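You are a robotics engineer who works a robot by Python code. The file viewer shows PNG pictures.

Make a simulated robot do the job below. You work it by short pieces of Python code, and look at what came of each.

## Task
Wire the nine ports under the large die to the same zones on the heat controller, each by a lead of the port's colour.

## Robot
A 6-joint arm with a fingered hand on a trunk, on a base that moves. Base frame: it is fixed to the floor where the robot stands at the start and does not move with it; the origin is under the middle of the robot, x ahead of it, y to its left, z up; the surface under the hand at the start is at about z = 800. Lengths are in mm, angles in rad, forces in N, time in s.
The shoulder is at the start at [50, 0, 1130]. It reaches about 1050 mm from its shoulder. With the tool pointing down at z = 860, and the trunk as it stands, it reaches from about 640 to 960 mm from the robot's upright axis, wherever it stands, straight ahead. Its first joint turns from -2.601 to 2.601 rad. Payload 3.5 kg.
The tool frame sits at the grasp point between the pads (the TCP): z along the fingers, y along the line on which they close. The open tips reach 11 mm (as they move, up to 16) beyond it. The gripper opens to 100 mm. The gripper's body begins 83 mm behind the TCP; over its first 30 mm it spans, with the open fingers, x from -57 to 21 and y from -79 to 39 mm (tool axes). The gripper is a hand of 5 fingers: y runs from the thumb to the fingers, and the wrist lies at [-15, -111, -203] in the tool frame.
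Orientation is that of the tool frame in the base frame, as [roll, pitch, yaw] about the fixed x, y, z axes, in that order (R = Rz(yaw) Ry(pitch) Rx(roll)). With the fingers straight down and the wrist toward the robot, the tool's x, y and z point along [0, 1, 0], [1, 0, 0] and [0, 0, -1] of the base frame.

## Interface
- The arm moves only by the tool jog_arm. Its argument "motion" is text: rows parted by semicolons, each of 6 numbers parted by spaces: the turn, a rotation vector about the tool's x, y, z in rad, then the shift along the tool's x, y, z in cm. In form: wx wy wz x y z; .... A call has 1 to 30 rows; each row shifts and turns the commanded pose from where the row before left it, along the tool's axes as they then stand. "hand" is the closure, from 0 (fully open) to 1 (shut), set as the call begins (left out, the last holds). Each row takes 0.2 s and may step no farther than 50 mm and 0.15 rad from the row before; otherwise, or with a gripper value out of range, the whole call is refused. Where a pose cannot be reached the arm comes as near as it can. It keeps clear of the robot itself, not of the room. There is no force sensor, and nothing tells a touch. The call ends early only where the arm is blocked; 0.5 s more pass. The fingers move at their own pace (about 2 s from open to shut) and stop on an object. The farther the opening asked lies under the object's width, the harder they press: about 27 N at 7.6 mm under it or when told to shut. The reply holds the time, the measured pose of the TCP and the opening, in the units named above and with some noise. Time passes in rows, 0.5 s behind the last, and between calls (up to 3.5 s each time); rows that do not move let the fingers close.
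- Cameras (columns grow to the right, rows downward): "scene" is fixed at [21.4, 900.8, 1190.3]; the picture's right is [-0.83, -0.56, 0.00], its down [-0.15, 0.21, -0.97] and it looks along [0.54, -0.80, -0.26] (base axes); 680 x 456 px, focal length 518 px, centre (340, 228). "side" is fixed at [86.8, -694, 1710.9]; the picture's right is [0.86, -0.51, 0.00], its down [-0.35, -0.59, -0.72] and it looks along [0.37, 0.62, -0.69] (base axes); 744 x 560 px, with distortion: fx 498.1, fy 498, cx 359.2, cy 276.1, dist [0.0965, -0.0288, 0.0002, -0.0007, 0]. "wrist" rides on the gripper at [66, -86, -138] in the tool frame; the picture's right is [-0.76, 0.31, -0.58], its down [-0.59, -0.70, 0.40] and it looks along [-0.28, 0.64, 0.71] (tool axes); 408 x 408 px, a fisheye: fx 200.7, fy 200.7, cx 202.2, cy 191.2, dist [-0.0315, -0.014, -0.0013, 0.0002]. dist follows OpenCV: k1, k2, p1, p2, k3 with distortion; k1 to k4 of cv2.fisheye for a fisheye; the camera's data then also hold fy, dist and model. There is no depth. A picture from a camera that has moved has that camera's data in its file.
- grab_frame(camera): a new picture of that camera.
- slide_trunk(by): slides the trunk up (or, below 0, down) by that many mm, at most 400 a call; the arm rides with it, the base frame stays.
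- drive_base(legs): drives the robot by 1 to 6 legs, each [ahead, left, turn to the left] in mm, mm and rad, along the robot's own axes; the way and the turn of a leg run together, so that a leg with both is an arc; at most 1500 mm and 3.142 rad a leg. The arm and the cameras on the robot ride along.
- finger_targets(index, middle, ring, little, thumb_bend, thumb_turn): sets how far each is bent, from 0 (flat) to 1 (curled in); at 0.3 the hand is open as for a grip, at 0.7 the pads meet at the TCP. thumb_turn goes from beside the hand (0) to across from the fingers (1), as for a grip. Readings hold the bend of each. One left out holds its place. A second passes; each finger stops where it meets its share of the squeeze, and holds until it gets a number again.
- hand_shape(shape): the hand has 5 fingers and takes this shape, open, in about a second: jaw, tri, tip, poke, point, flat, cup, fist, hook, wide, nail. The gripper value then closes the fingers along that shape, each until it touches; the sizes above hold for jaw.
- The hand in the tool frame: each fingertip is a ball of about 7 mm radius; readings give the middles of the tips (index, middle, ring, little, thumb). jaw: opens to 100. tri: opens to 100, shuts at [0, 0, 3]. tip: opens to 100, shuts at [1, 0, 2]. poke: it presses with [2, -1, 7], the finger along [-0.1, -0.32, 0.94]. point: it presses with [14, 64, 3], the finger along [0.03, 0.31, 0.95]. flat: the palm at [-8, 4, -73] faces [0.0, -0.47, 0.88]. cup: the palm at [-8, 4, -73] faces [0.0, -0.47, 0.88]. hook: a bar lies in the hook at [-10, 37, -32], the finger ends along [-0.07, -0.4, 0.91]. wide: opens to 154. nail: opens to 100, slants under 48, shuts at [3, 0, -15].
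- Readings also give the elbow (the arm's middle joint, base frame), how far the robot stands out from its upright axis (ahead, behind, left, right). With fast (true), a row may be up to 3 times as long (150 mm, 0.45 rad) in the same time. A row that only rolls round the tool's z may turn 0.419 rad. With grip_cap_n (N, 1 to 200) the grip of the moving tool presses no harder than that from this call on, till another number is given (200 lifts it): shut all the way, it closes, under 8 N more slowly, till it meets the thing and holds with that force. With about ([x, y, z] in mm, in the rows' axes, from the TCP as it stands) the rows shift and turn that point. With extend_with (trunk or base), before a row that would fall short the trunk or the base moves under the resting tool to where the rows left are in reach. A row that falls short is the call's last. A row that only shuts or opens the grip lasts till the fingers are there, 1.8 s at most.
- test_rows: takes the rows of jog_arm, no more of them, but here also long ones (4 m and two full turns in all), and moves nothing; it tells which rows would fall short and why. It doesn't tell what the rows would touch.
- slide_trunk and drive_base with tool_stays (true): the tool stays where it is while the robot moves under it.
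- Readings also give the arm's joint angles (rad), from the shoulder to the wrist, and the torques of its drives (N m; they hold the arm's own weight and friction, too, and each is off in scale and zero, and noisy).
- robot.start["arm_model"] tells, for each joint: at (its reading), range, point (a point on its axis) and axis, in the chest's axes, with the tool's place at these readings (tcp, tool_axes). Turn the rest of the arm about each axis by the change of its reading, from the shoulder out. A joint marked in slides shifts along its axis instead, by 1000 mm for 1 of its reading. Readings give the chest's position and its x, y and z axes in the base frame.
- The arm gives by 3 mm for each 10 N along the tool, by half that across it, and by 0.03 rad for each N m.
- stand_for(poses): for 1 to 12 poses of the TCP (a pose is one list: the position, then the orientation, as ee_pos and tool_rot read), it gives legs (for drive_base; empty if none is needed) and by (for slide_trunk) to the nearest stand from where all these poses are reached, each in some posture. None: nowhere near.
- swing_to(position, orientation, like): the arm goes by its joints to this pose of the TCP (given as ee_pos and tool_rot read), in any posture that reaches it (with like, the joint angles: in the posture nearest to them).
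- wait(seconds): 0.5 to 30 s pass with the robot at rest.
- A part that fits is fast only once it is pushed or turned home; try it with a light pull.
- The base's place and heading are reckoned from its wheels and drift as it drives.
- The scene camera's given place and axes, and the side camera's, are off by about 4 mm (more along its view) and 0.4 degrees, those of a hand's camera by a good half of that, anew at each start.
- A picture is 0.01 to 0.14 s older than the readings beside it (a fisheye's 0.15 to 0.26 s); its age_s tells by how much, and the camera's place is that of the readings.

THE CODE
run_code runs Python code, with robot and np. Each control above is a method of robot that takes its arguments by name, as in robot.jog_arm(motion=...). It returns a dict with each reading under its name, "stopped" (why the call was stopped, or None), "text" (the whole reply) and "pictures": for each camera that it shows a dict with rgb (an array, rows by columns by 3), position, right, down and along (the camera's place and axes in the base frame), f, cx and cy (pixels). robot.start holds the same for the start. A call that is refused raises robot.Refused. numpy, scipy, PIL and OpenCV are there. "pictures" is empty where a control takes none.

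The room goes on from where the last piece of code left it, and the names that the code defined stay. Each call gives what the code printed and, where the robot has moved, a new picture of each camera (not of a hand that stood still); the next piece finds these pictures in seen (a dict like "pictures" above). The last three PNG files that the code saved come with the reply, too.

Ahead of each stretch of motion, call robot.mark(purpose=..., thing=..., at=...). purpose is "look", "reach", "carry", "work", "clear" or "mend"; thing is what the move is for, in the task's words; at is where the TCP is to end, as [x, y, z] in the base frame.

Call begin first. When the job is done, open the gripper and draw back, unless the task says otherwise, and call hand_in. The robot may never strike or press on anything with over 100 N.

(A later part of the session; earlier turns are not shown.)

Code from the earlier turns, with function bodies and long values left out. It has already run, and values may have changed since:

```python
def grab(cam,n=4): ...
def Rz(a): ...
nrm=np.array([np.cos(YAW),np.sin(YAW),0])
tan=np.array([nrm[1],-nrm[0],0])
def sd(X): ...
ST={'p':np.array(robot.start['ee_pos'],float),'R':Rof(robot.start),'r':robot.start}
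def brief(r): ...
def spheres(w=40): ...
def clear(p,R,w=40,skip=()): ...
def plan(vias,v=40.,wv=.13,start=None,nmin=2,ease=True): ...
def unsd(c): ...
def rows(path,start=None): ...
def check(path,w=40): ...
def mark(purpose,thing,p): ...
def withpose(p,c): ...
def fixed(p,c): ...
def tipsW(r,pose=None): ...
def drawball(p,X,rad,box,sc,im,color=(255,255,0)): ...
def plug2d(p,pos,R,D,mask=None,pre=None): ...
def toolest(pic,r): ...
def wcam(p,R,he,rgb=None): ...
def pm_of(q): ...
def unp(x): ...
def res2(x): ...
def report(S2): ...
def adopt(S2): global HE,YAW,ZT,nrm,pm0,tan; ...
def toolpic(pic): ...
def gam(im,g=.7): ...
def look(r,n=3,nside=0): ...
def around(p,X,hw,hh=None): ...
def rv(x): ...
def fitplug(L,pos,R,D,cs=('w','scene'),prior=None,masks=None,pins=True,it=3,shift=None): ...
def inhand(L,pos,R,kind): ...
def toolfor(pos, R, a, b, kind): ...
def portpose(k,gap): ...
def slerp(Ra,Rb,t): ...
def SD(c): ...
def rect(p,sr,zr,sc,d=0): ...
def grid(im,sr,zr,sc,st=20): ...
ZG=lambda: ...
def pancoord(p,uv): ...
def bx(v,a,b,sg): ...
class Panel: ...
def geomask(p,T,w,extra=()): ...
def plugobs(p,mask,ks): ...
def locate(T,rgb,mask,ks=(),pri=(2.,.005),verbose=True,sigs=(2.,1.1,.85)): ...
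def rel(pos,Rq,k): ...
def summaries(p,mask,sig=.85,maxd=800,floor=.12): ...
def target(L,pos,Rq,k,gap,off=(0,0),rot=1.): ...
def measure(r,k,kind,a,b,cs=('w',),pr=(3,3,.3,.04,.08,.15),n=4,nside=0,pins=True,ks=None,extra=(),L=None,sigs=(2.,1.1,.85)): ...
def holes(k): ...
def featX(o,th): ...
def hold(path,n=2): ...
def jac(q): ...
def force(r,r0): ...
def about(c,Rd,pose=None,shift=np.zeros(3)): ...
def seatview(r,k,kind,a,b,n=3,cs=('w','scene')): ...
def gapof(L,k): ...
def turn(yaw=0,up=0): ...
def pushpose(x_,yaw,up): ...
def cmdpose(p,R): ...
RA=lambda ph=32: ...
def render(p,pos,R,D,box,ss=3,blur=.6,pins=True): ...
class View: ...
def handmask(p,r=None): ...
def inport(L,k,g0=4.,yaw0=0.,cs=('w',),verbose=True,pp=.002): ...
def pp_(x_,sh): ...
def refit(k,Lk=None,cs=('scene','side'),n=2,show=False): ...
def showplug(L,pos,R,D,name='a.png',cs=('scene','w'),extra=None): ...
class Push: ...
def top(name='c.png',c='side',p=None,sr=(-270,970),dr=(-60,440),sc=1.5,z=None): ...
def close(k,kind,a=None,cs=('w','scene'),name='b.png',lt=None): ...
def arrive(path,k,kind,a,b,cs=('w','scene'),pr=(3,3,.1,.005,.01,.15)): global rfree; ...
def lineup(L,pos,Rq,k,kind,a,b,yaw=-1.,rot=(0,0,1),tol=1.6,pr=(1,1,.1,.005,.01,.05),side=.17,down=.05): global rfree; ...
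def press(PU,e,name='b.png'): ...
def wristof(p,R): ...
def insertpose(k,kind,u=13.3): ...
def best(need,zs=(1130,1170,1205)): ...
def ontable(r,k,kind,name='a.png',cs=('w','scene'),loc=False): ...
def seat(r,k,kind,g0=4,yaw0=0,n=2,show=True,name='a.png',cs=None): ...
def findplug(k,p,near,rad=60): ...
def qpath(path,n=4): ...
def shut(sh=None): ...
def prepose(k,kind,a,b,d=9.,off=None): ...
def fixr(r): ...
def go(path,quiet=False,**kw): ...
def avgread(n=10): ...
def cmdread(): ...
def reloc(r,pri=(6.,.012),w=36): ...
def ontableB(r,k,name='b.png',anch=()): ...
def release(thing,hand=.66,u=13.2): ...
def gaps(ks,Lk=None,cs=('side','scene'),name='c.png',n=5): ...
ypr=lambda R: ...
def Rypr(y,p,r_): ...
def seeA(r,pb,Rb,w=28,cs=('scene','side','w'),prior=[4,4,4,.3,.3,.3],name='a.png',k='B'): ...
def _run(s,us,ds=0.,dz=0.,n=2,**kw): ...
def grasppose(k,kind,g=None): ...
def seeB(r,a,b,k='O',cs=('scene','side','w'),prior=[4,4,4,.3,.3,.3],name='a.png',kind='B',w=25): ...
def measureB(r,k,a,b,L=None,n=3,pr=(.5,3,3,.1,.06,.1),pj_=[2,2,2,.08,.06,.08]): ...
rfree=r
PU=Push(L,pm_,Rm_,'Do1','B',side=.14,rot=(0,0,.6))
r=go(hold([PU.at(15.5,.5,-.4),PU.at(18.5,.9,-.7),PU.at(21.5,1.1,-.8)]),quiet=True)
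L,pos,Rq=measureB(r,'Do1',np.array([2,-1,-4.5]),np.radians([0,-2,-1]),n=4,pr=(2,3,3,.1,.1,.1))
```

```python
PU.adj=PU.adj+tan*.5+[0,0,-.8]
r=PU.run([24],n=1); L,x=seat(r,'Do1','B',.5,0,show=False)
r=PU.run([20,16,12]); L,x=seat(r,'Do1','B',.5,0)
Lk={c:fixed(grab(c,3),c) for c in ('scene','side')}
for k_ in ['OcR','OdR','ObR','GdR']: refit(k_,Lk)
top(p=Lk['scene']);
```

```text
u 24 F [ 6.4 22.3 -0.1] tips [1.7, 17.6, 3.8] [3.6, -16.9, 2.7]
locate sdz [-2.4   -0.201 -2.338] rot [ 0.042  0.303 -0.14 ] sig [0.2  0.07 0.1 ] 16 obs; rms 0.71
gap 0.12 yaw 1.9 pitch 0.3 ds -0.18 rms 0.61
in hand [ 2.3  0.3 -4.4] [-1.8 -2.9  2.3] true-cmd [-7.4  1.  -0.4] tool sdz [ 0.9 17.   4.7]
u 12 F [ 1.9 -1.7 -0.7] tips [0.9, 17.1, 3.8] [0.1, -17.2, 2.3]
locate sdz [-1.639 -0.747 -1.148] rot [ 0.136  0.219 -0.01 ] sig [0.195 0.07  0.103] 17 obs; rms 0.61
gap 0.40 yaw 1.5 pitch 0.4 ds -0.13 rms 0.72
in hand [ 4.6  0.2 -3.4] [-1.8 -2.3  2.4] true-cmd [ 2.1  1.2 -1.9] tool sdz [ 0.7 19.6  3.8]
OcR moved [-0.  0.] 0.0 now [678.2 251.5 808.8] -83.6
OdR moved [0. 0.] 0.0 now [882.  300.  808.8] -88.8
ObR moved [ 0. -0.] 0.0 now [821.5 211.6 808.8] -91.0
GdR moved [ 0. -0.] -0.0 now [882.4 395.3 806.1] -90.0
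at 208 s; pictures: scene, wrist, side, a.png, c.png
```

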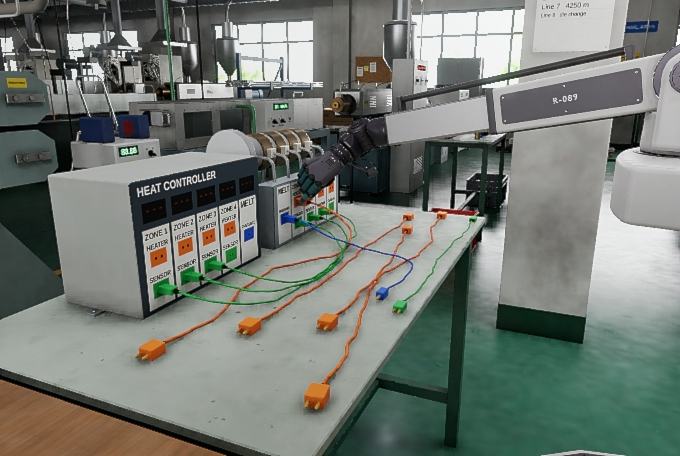

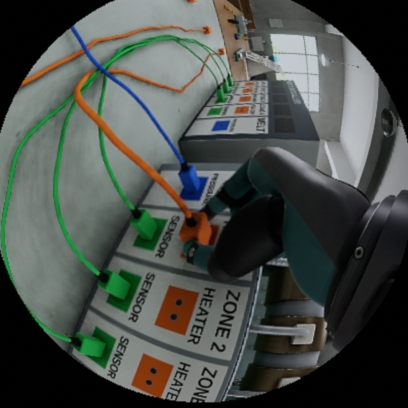

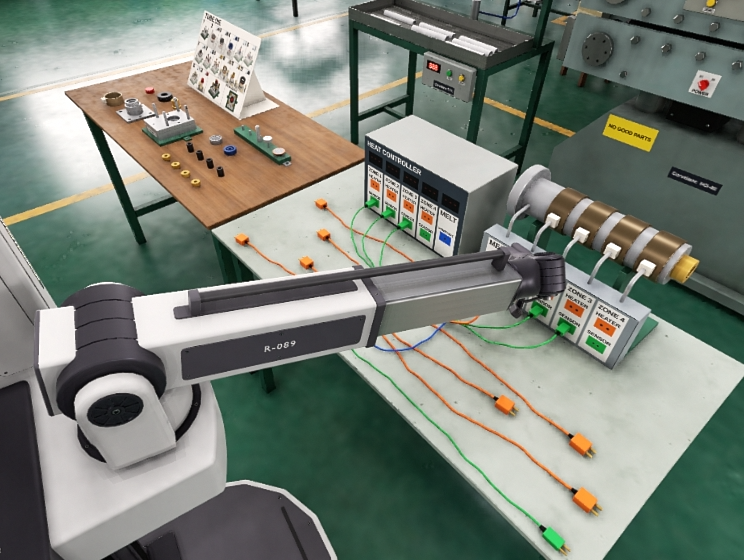

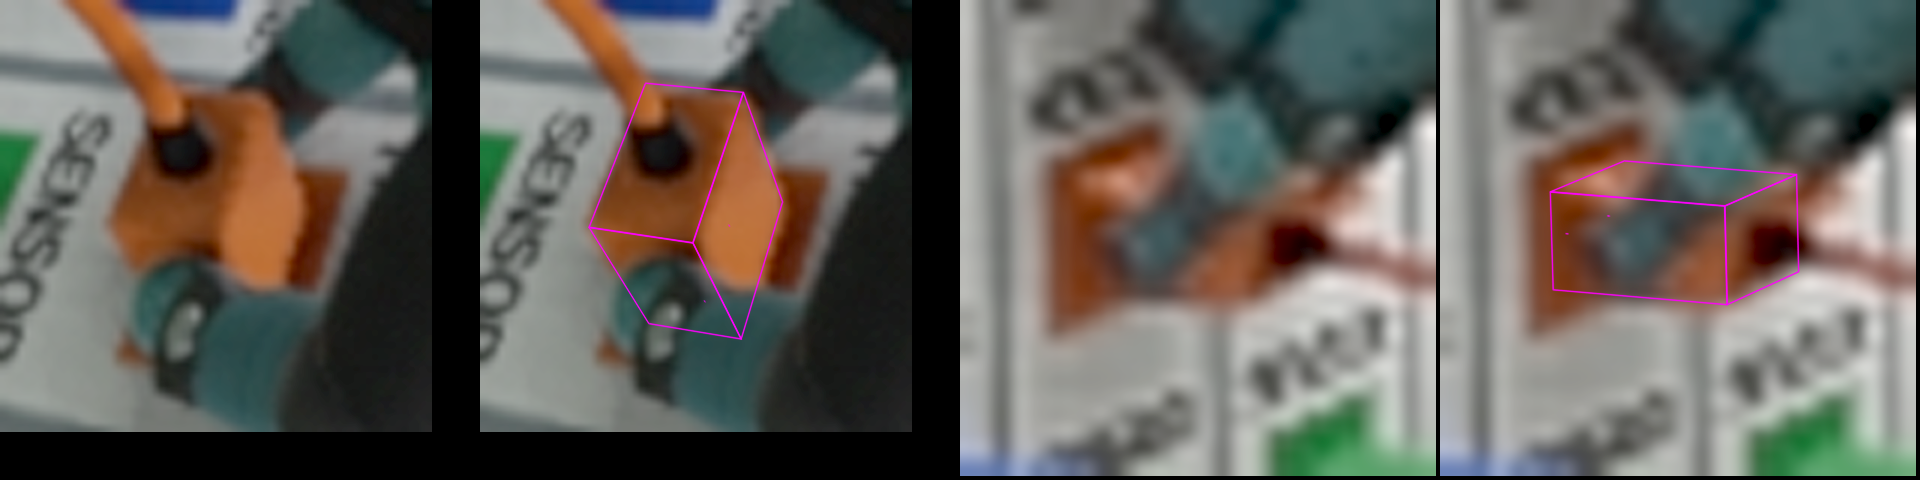

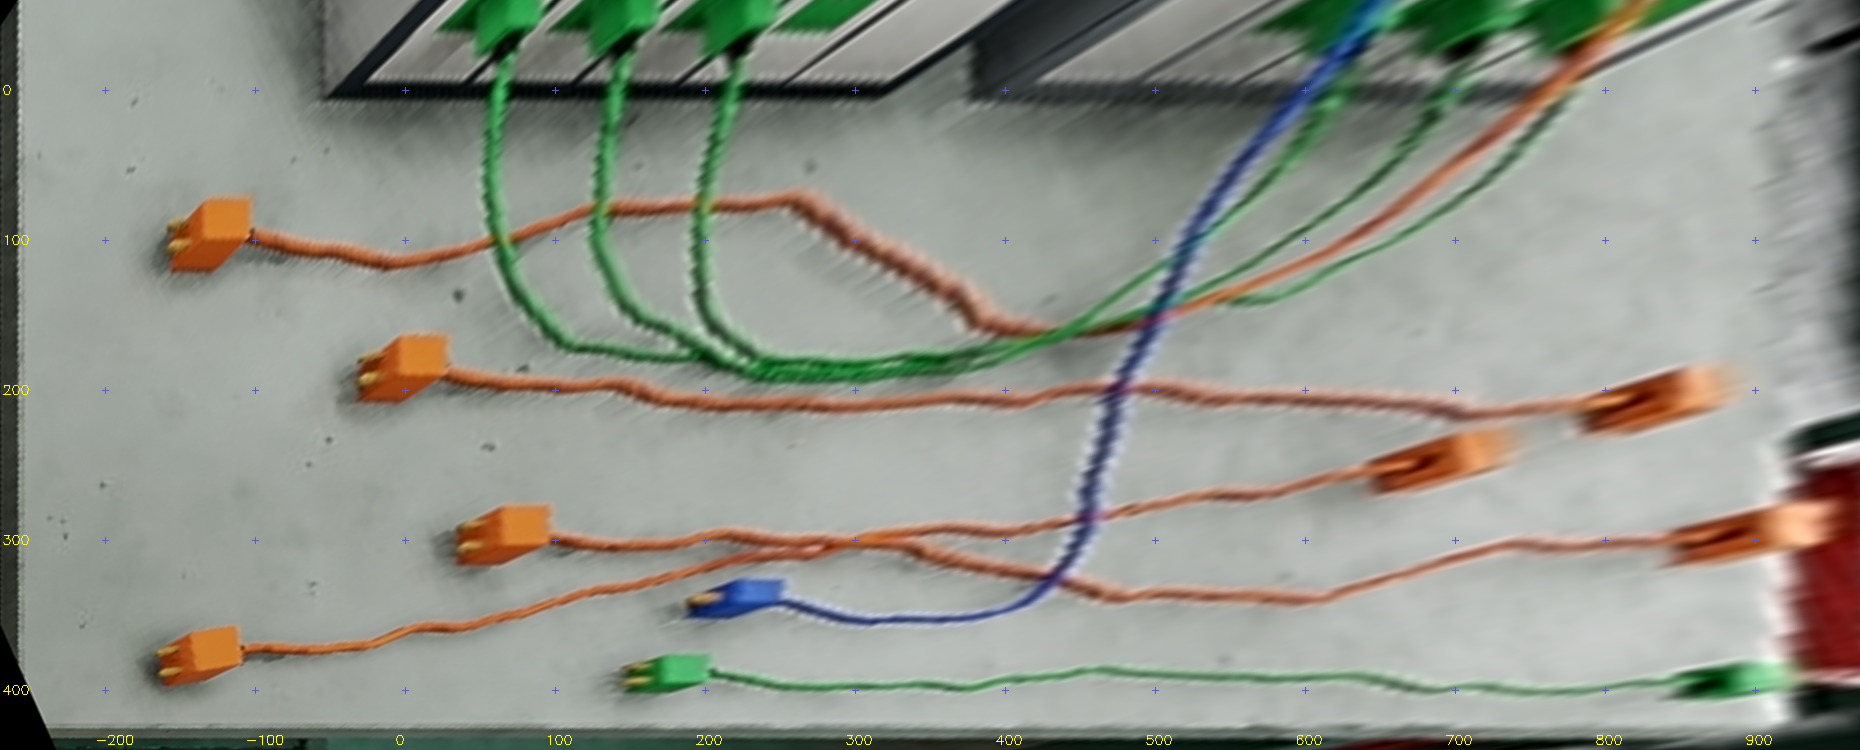

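```python
r=PU.run([10.2],n=1); L,x=seat(r,'Do1','B',.5,0,show=False)
if x[0]<1.3:
    k='OcR'; gp,gR=cmdpose(*grasppose(k,'B')); st=PU.at(13.4); c0=sd(st[0]); c1=sd(gp)
    vias=[(SD(c0+[3,26,20]),st[1]),(SD([605,165,905]),slerp(st[1],gR,.55)),(gp+[0,0,30],gR),(gp,gR)]
    path=plan(vias,start=st); print([int(np.linalg.norm(wristof(*t_)-[25,-191,1206])) for t_ in path])
    r=release('orange lead plug in die zone 1',.59,13.4)
    ok=check(path,43)
    if ok:
        mark('reach','orange lead plug for die zone 2',gp); r=go(hold(path),quiet=True); print(r['width'],r['fingertips'][0],r['fingertips'][4]); L,aw,bw,bs=ontableB(r,k)
```

```text
u 10.2 F [ 2.1 -6.  -0.4] tips [-1.0, 17.3, 3.1] [0.1, -17.2, 2.3]
locate sdz [-1.496 -1.556 -1.247] rot [0.132 0.119 0.019] sig [0.186 0.068 0.102] 17 obs; rms 0.61
gap 0.50 yaw 2.2 pitch 0.3 ds -0.17 rms 0.7
in hand [ 4.7  0.2 -3.3] [-1.8 -2.5  3.2] true-cmd [ 3.7  1.  -2.1] tool sdz [ 0.9 19.8  3.7]
[715, 678, 643, 617, 596, 577, 560, 544, 530, 519, 511, 507, 511, 522, 527]
15 rows; clearance {'diebox': (24.7, 9, 0), 'cond': (35.0, 10, 0), 'table': (2.8, 4, 14)} every row is in reach
41.2 [0.0, 28.2, 3.4] [0.0, -29.1, 3.3]
locate sdz [-1.71   0.139  0.082] rot [-0.169  0.021  0.249] sig [0.392 0.585 0.619] 19 obs; rms 0.84
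side [ 6.5 -0.7 -5. ] [ 0.1  0.2 -0.6] moved [0.  0.1] | wrist [ 6.5 -0.8 -3.1] [ 0.1  0.2 -0.7] true-cmd [-0.2  2.4  0.6]
at 213 s; pictures: scene, wrist, side, b.png
```

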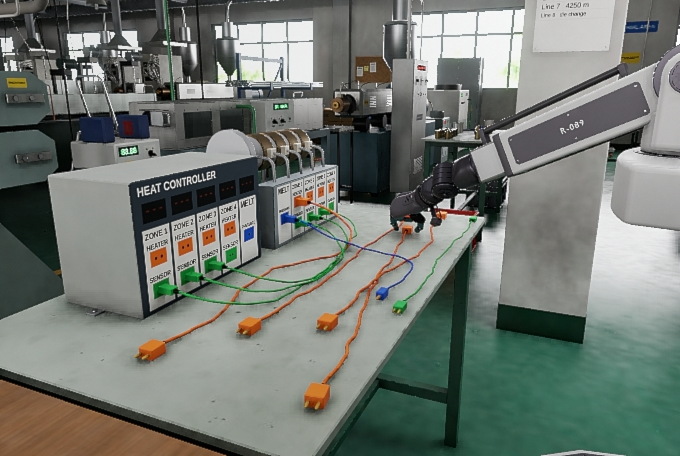

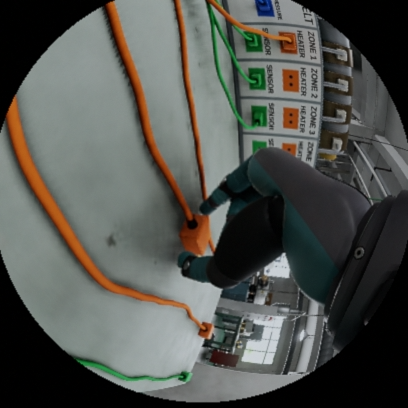

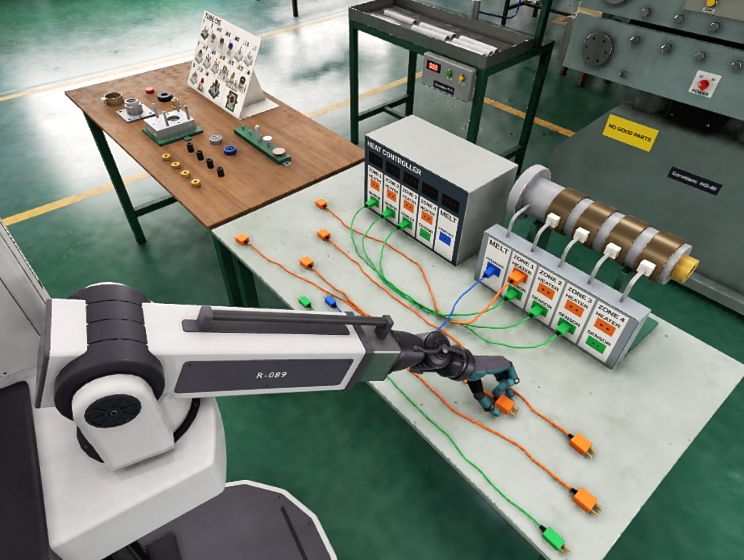

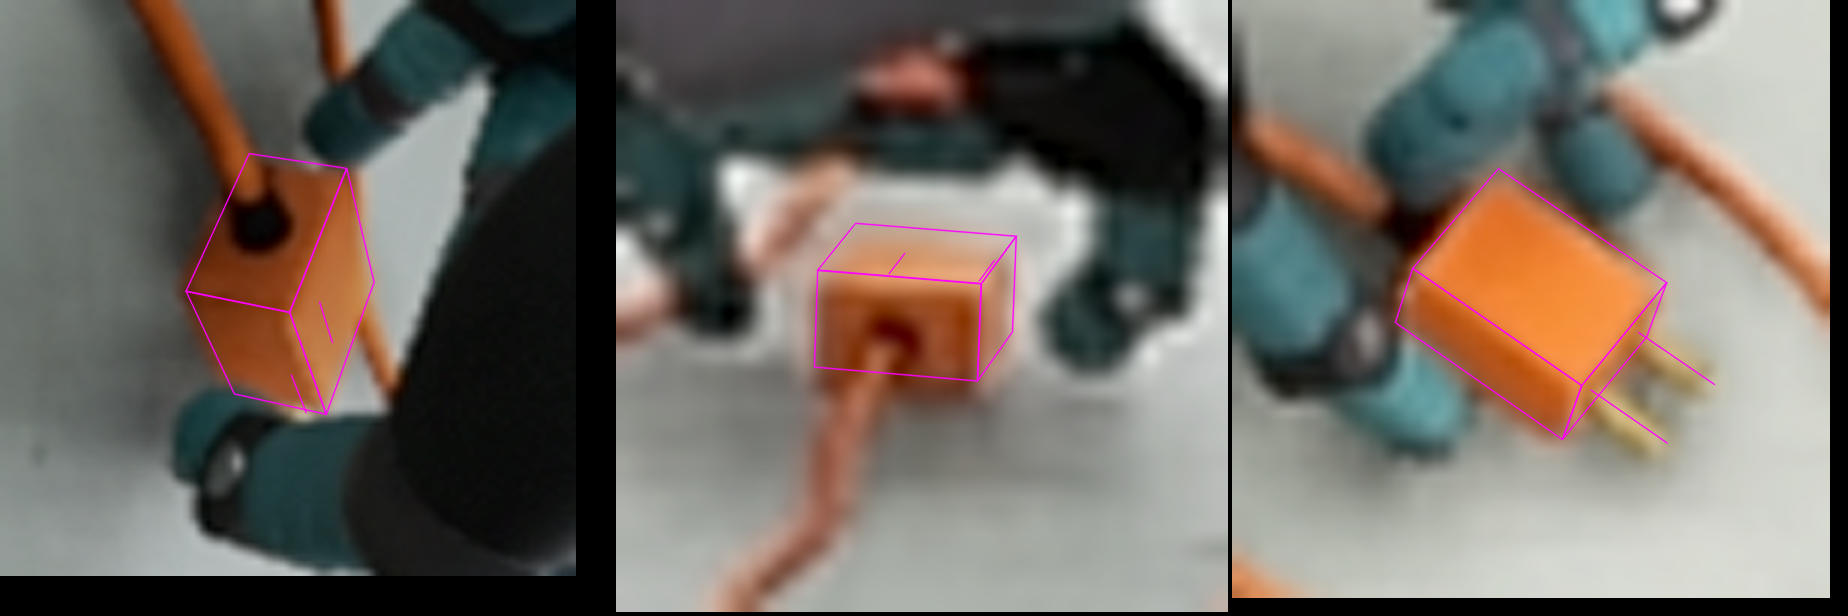

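```python
r=shut(); L,aw,bw,bs=ontableB(r,k); print(r['bend'])
```

```text
closed w 15.6 [1.3, 14.6, 3.5] [0.3, -18.3, 2.9]
locate sdz [-1.793  0.156 -0.064] rot [-0.182  0.061  0.198] sig [0.392 0.573 0.624] 19 obs; rms 0.91
side [ 6.7 -1.1 -4.9] [0.1 0.2 2.5] moved [ 0.2 -0.4] | wrist [ 6.8 -1.3 -3.5] [0.1 0.1 2.5] true-cmd [-0.2  2.5  0.5]
[0.63, 0.97, 0.98, 1.0, 0.61, 1.0]
at 215 s; pictures: scene, wrist, side, b.png
```

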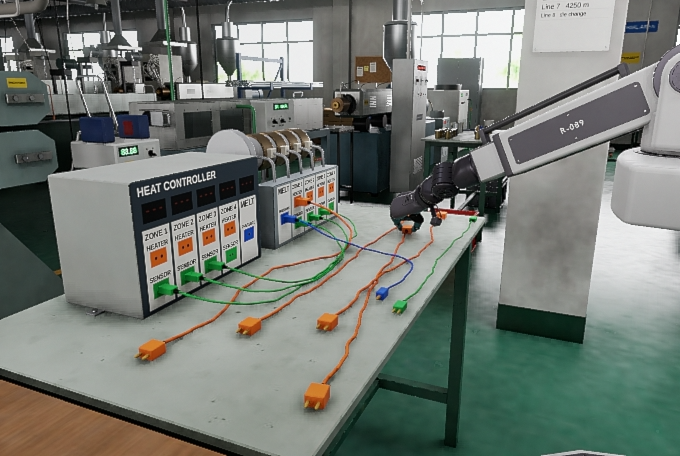

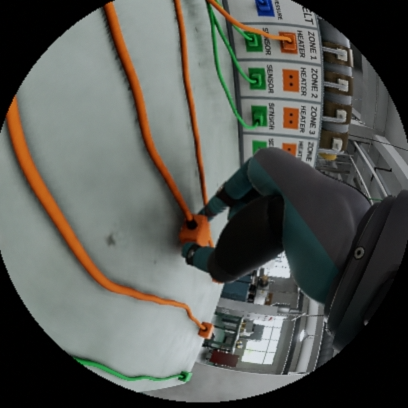

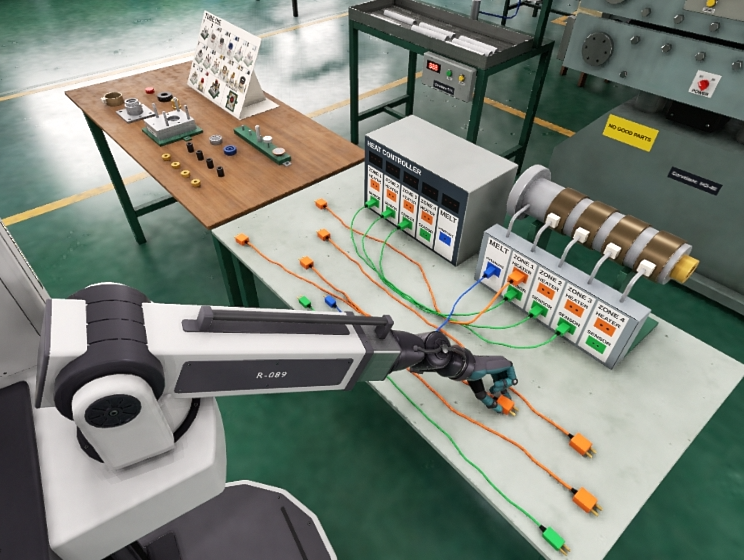

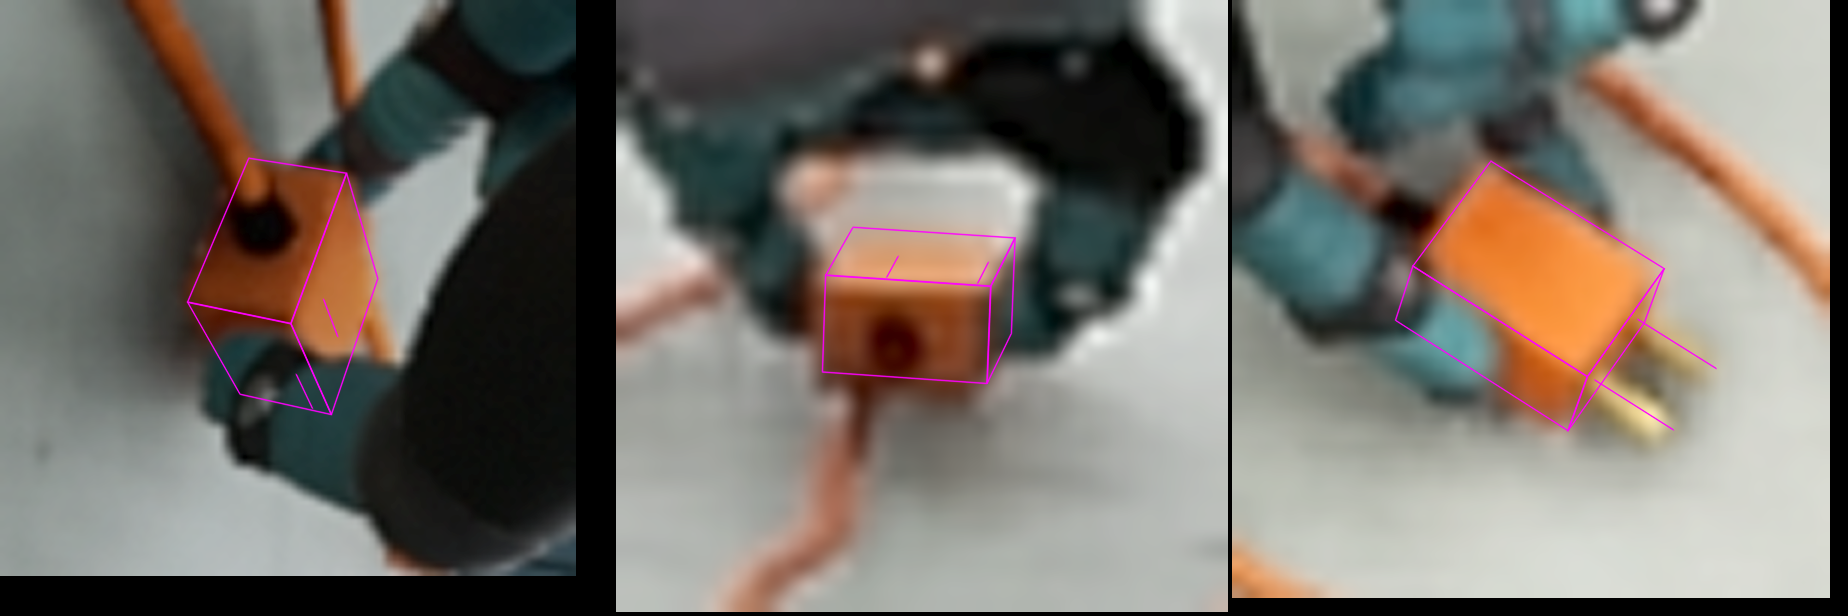

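```python
aw=np.array([6.,-1.,-3.7]); bw=np.radians([0,-1,1.])
pe,Re=prepose('Do2','B',aw,bw,d=6.,off=np.array([2.,1.,-1.3])); c0=sd(ST['p']); c1=sd(pe)
vias=[(ST['p']+[0,0,25]+nrm*3,ST['R']),(SD([622,165,890]),slerp(ST['R'],Re,.6)),(pe-nrm*20,Re),(pe,Re)]
path=plan(vias,v=34); ok=check(path,22)
if ok:
    mark('carry','orange lead plug to die zone 2',pe); r=go(hold(path),quiet=True); rfree=r; print(r['width'],r['fingertips'][0],r['fingertips'][4]); L,pos,Rq=measureB(r,'Do2',aw,bw,pr=(1,3,3,.1,.06,.1))
```

```text
15 rows; clearance {'diebox': (29.4, 10, 14), 'cond': (44.2, 10, 14), 'table': (19.2, 4, 0)} every row is in reach
14.9 [1.3, 14.6, 3.5] [0.3, -18.3, 2.9]
locate sdz [ 0.444 -2.41  -2.611] rot [0.109 0.207 0.024] sig [0.187 0.069 0.136] 19 obs; rms 0.67
in hand [ 5.03 -2.22 -2.88] [-3.5 -3.  -0.1] sig [0.61 0.42 0.29 0.01 0.01 0.01]
pin tip ds 2.23 d 5.79 dz 1.20; roll/pitch/yaw [-3.6 -2.  -1.2]
joint: pin tip ds 1.45 d 4.74 dz 0.79; roll/pitch/yaw [-3.4 -2.  -0.9] [ 1.   0.7 -0.4] [0.41 0.3  0.19 0.01 0.01 0.01]
joint in hand [ 6.1 -1.5 -3.3] [-3.4 -3.1  0.1] true-cmd [ 3.276  0.751 -1.916]
at 219 s; pictures: scene, wrist, side, a.png
```

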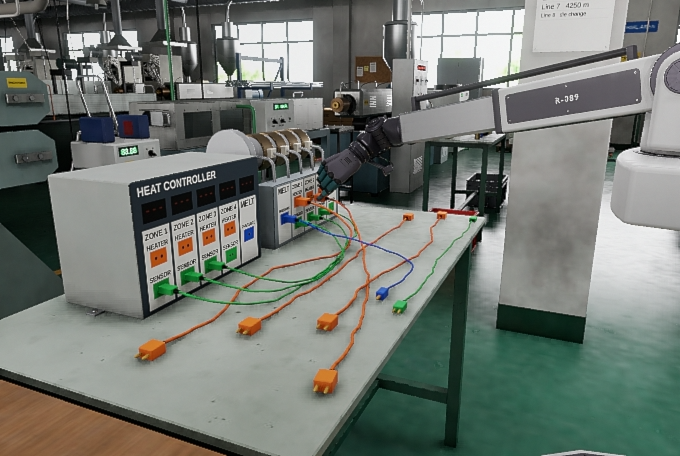

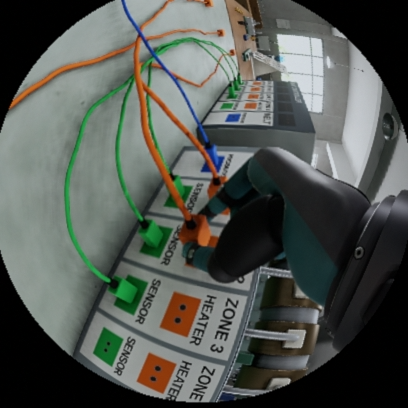

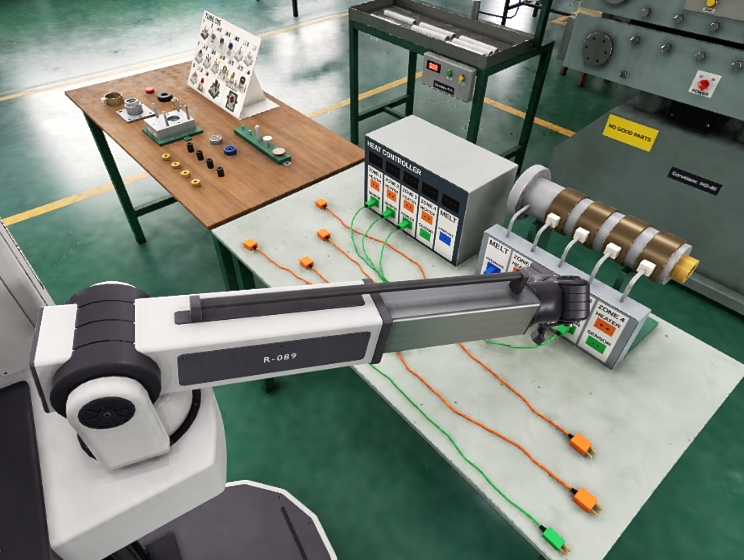

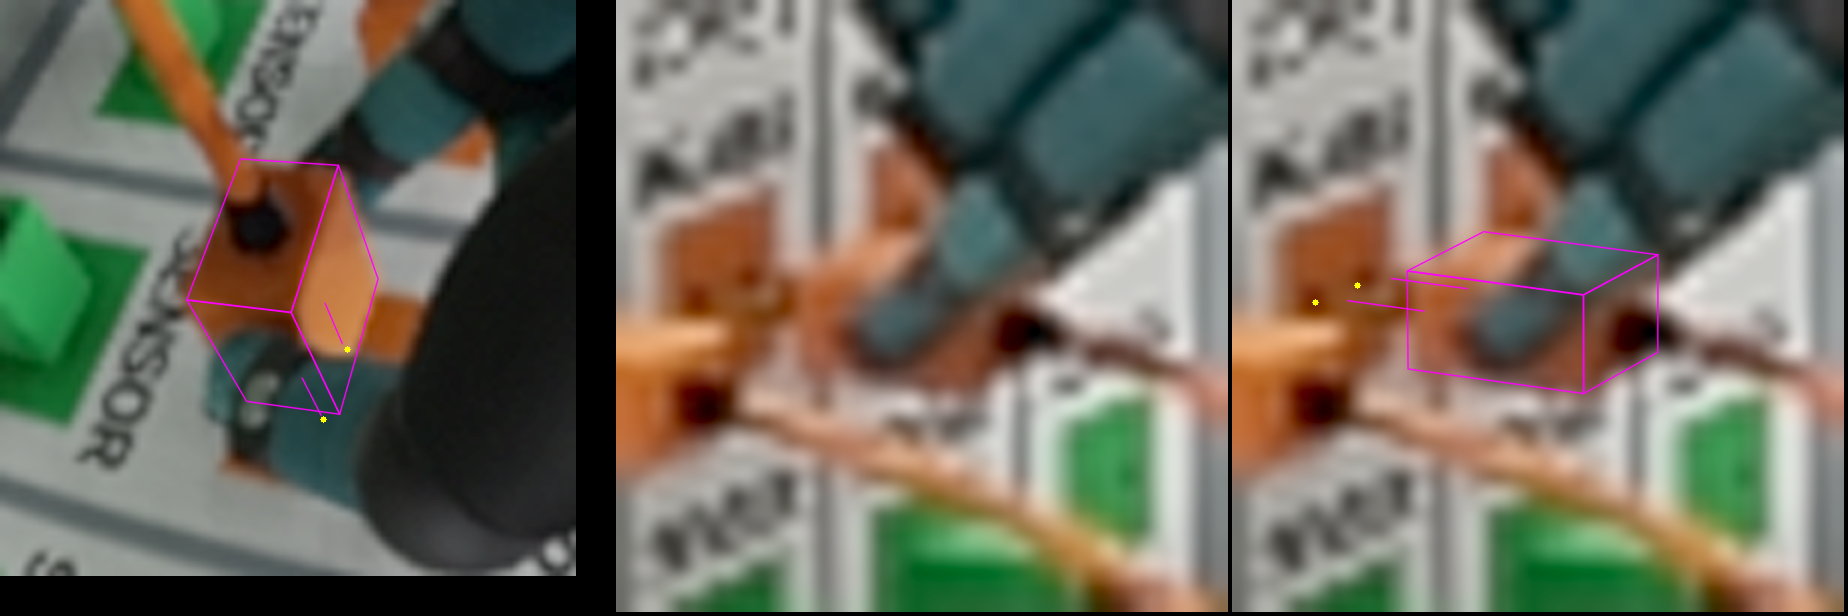

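```python
PU=Push(L,*L['alt'][0],'Do2','B',side=.14,rot=(.6,.6,.5),off=(-.1,.4)); mark('work','orange lead plug into die zone 2',PU.at(13.3)[0]); aw,bw=L['abj']
r=PU.run([-3.2,-1.5,1.5,4.5,7.5]); L,pos,Rq=measureB(r,'Do2',aw-[1.5,0,.5],bw*.6,n=4,pr=(2,3,3,.1,.1,.1))
```

```text
u 7.5 F [-1.   4.5 -0.6] tips [1.3, 14.6, 3.5] [0.3, -18.3, 2.9]
locate sdz [-0.209 -0.77  -1.401] rot [ 0.118  0.185 -0.013] sig [0.184 0.068 0.113] 17 obs; rms 0.48
in hand [ 5.05 -2.05 -3.14] [-3.2 -6.3 -0.8] sig [0.61 0.45 0.29 0.01 0.01 0.01]
pin tip ds 1.22 d -3.28 dz 1.39; roll/pitch/yaw [-1.3 -3.9 -1.5]
joint: pin tip ds 1.22 d -3.28 dz 1.39; roll/pitch/yaw [-1.3 -3.9 -1.5] [0. 0. 0.] [0.41 0.32 0.23 0.01 0.01 0.01]
joint in hand [ 5.1 -2.  -3.1] [-3.2 -6.3 -0.8] true-cmd [ 0.152  0.505 -2.381]
at 220 s; pictures: scene, wrist, side, a.png
```

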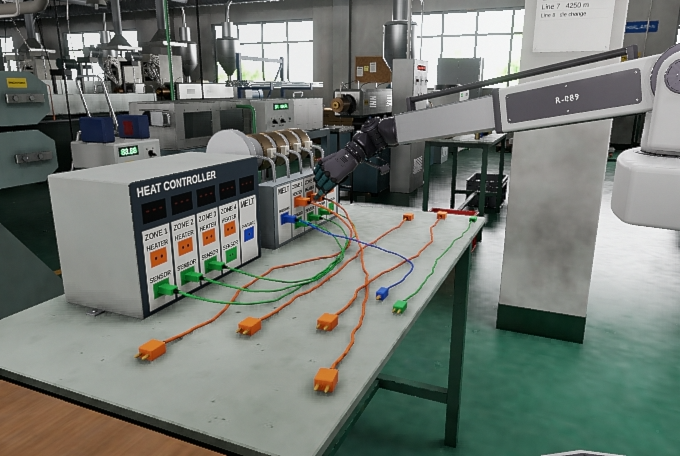

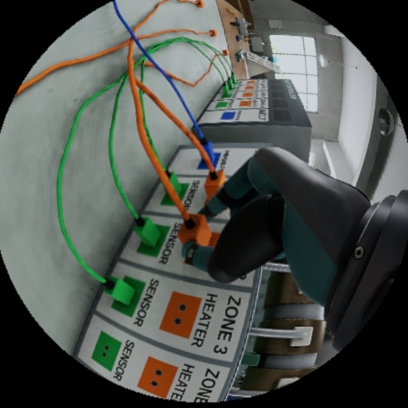

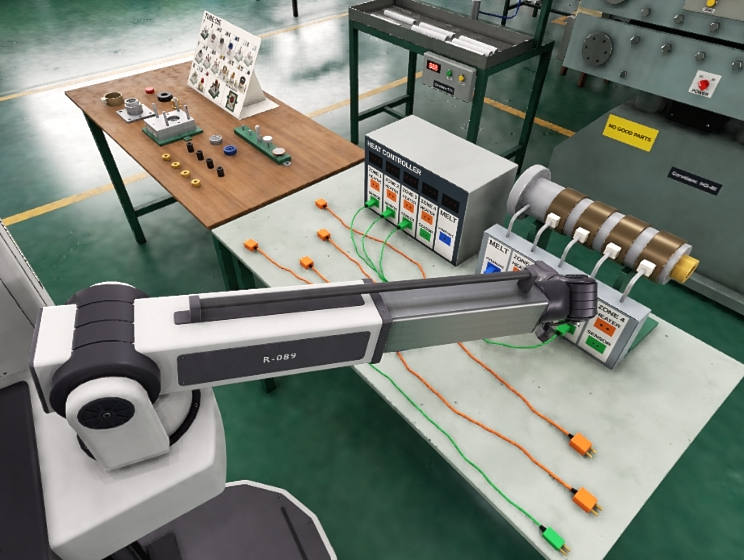

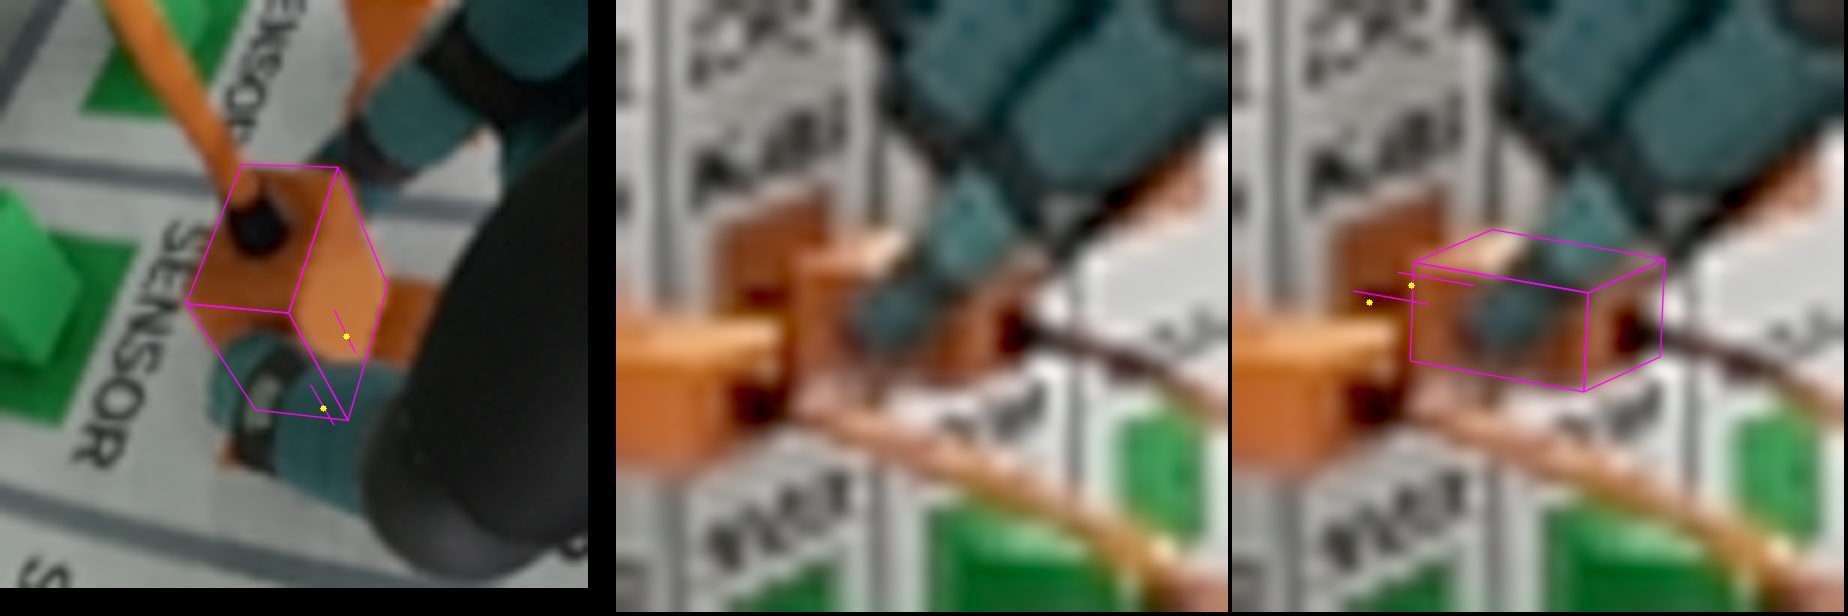

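```python
PU.adj=np.array([0,0,1.2])+tan*.3
r=PU.run([9,11.5,14]); L,pos,Rq=measureB(r,'Do2',np.array([4,-1.5,-3.5]),np.radians([-2,-3,0]),n=4,pr=(2,3,3,.1,.1,.1))
```

```text
u 14 F [0.9 7.4 0.5] tips [1.3, 14.6, 3.5] [0.9, -18.8, 2.5]
locate sdz [-1.682 -0.479 -1.355] rot [0.017 0.214 0.023] sig [0.201 0.069 0.114] 16 obs; rms 0.57
in hand [ 4.81 -1.89 -3.65] [-2.1 -2.6 -0.2] sig [0.58 0.44 0.29 0.01 0.01 0.01]
pin tip ds 1.14 d -7.12 dz 1.21; roll/pitch/yaw [-0.2  0.  -0.8]
joint: pin tip ds 1.04 d -7.11 dz 1.17; roll/pitch/yaw [-0.2  0.1 -0.6] [-0.  0. -0.] [0.41 0.31 0.2  0.01 0.01 0.01]
joint in hand [ 4.8 -1.9 -3.7] [-2.1 -2.5 -0. ] true-cmd [-2.405  0.85  -1.01 ]
at 221 s; pictures: scene, wrist, side, a.png
```

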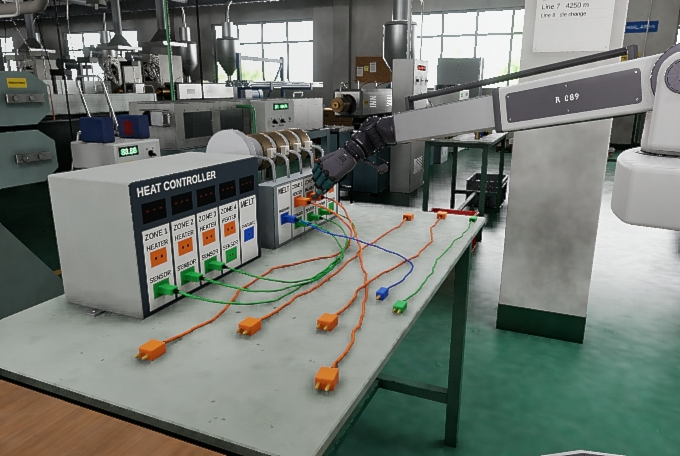

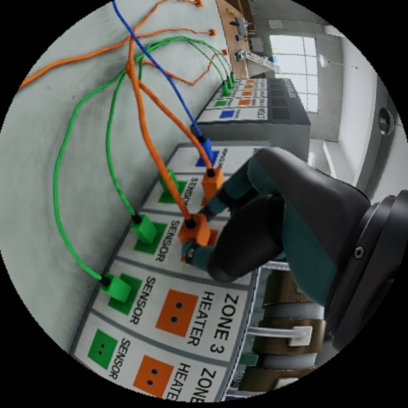

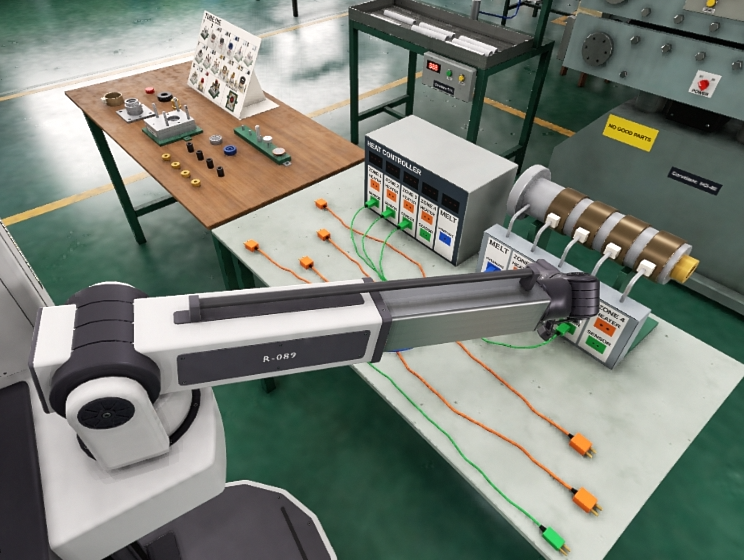

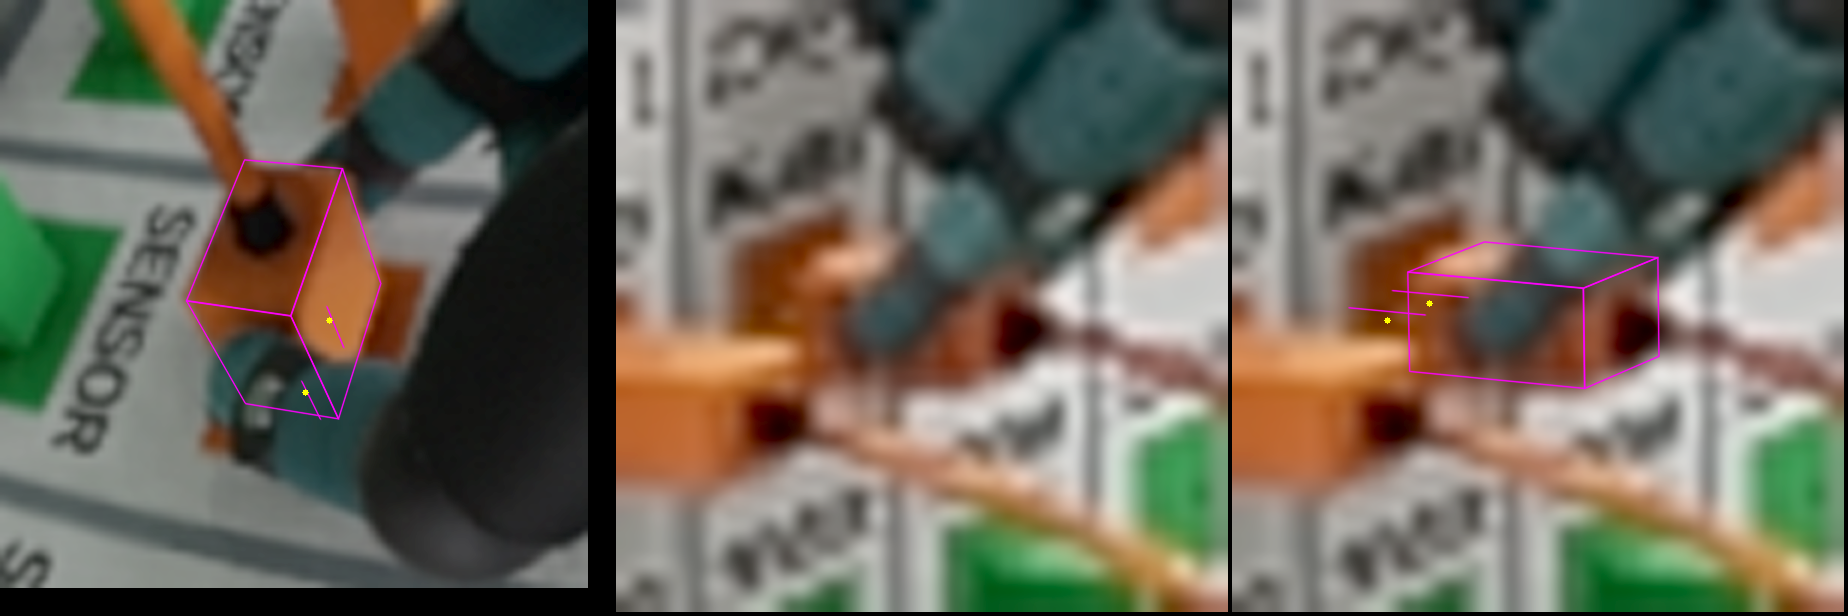

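```python
r=PU.run([17,20,22.5,24.8],ds=.4); L,x=seat(r,'Do2','B',.5,0,name='b.png')
if x[0]<1.3:
    PU.adj=PU.adj+tan*.4; r=PU.run([21,17,14,11.8]); L,x=seat(r,'Do2','B',.5,0)
```

```text
u 24.8 F [ 2.8 19.6  1.5] tips [2.4, 16.1, 2.0] [1.8, -17.3, 2.4]
locate sdz [-0.595  0.328 -1.219] rot [ 0.118  0.058 -0.023] sig [0.198 0.07  0.104] 15 obs; rms 0.88
gap 0.15 yaw 2.1 pitch 0.4 ds -0.37 rms 0.87
in hand [ 3.8 -0.9 -5.1] [-2.1 -1.9  2.2] true-cmd [-6.4  1.3 -0.1] tool sdz [-0.3 18.5  5.5]
u 11.8 F [-0.8 -5.6 -0.1] tips [1.2, 15.4, 3.3] [-0.9, -18.8, 3.5]
locate sdz [-1.517 -0.069 -1.955] rot [ 0.15   0.178 -0.031] sig [0.23  0.07  0.109] 15 obs; rms 0.61
gap 1.12 yaw 1.7 pitch 0.4 ds 0.03 rms 0.96
in hand [ 5.7 -1.4 -3.2] [-2.1 -1.6  2.2] true-cmd [ 3.8  1.6 -2.6] tool sdz [-0.6 21.5  3.6]
at 224 s; pictures: scene, wrist, side, b.png, a.png
```

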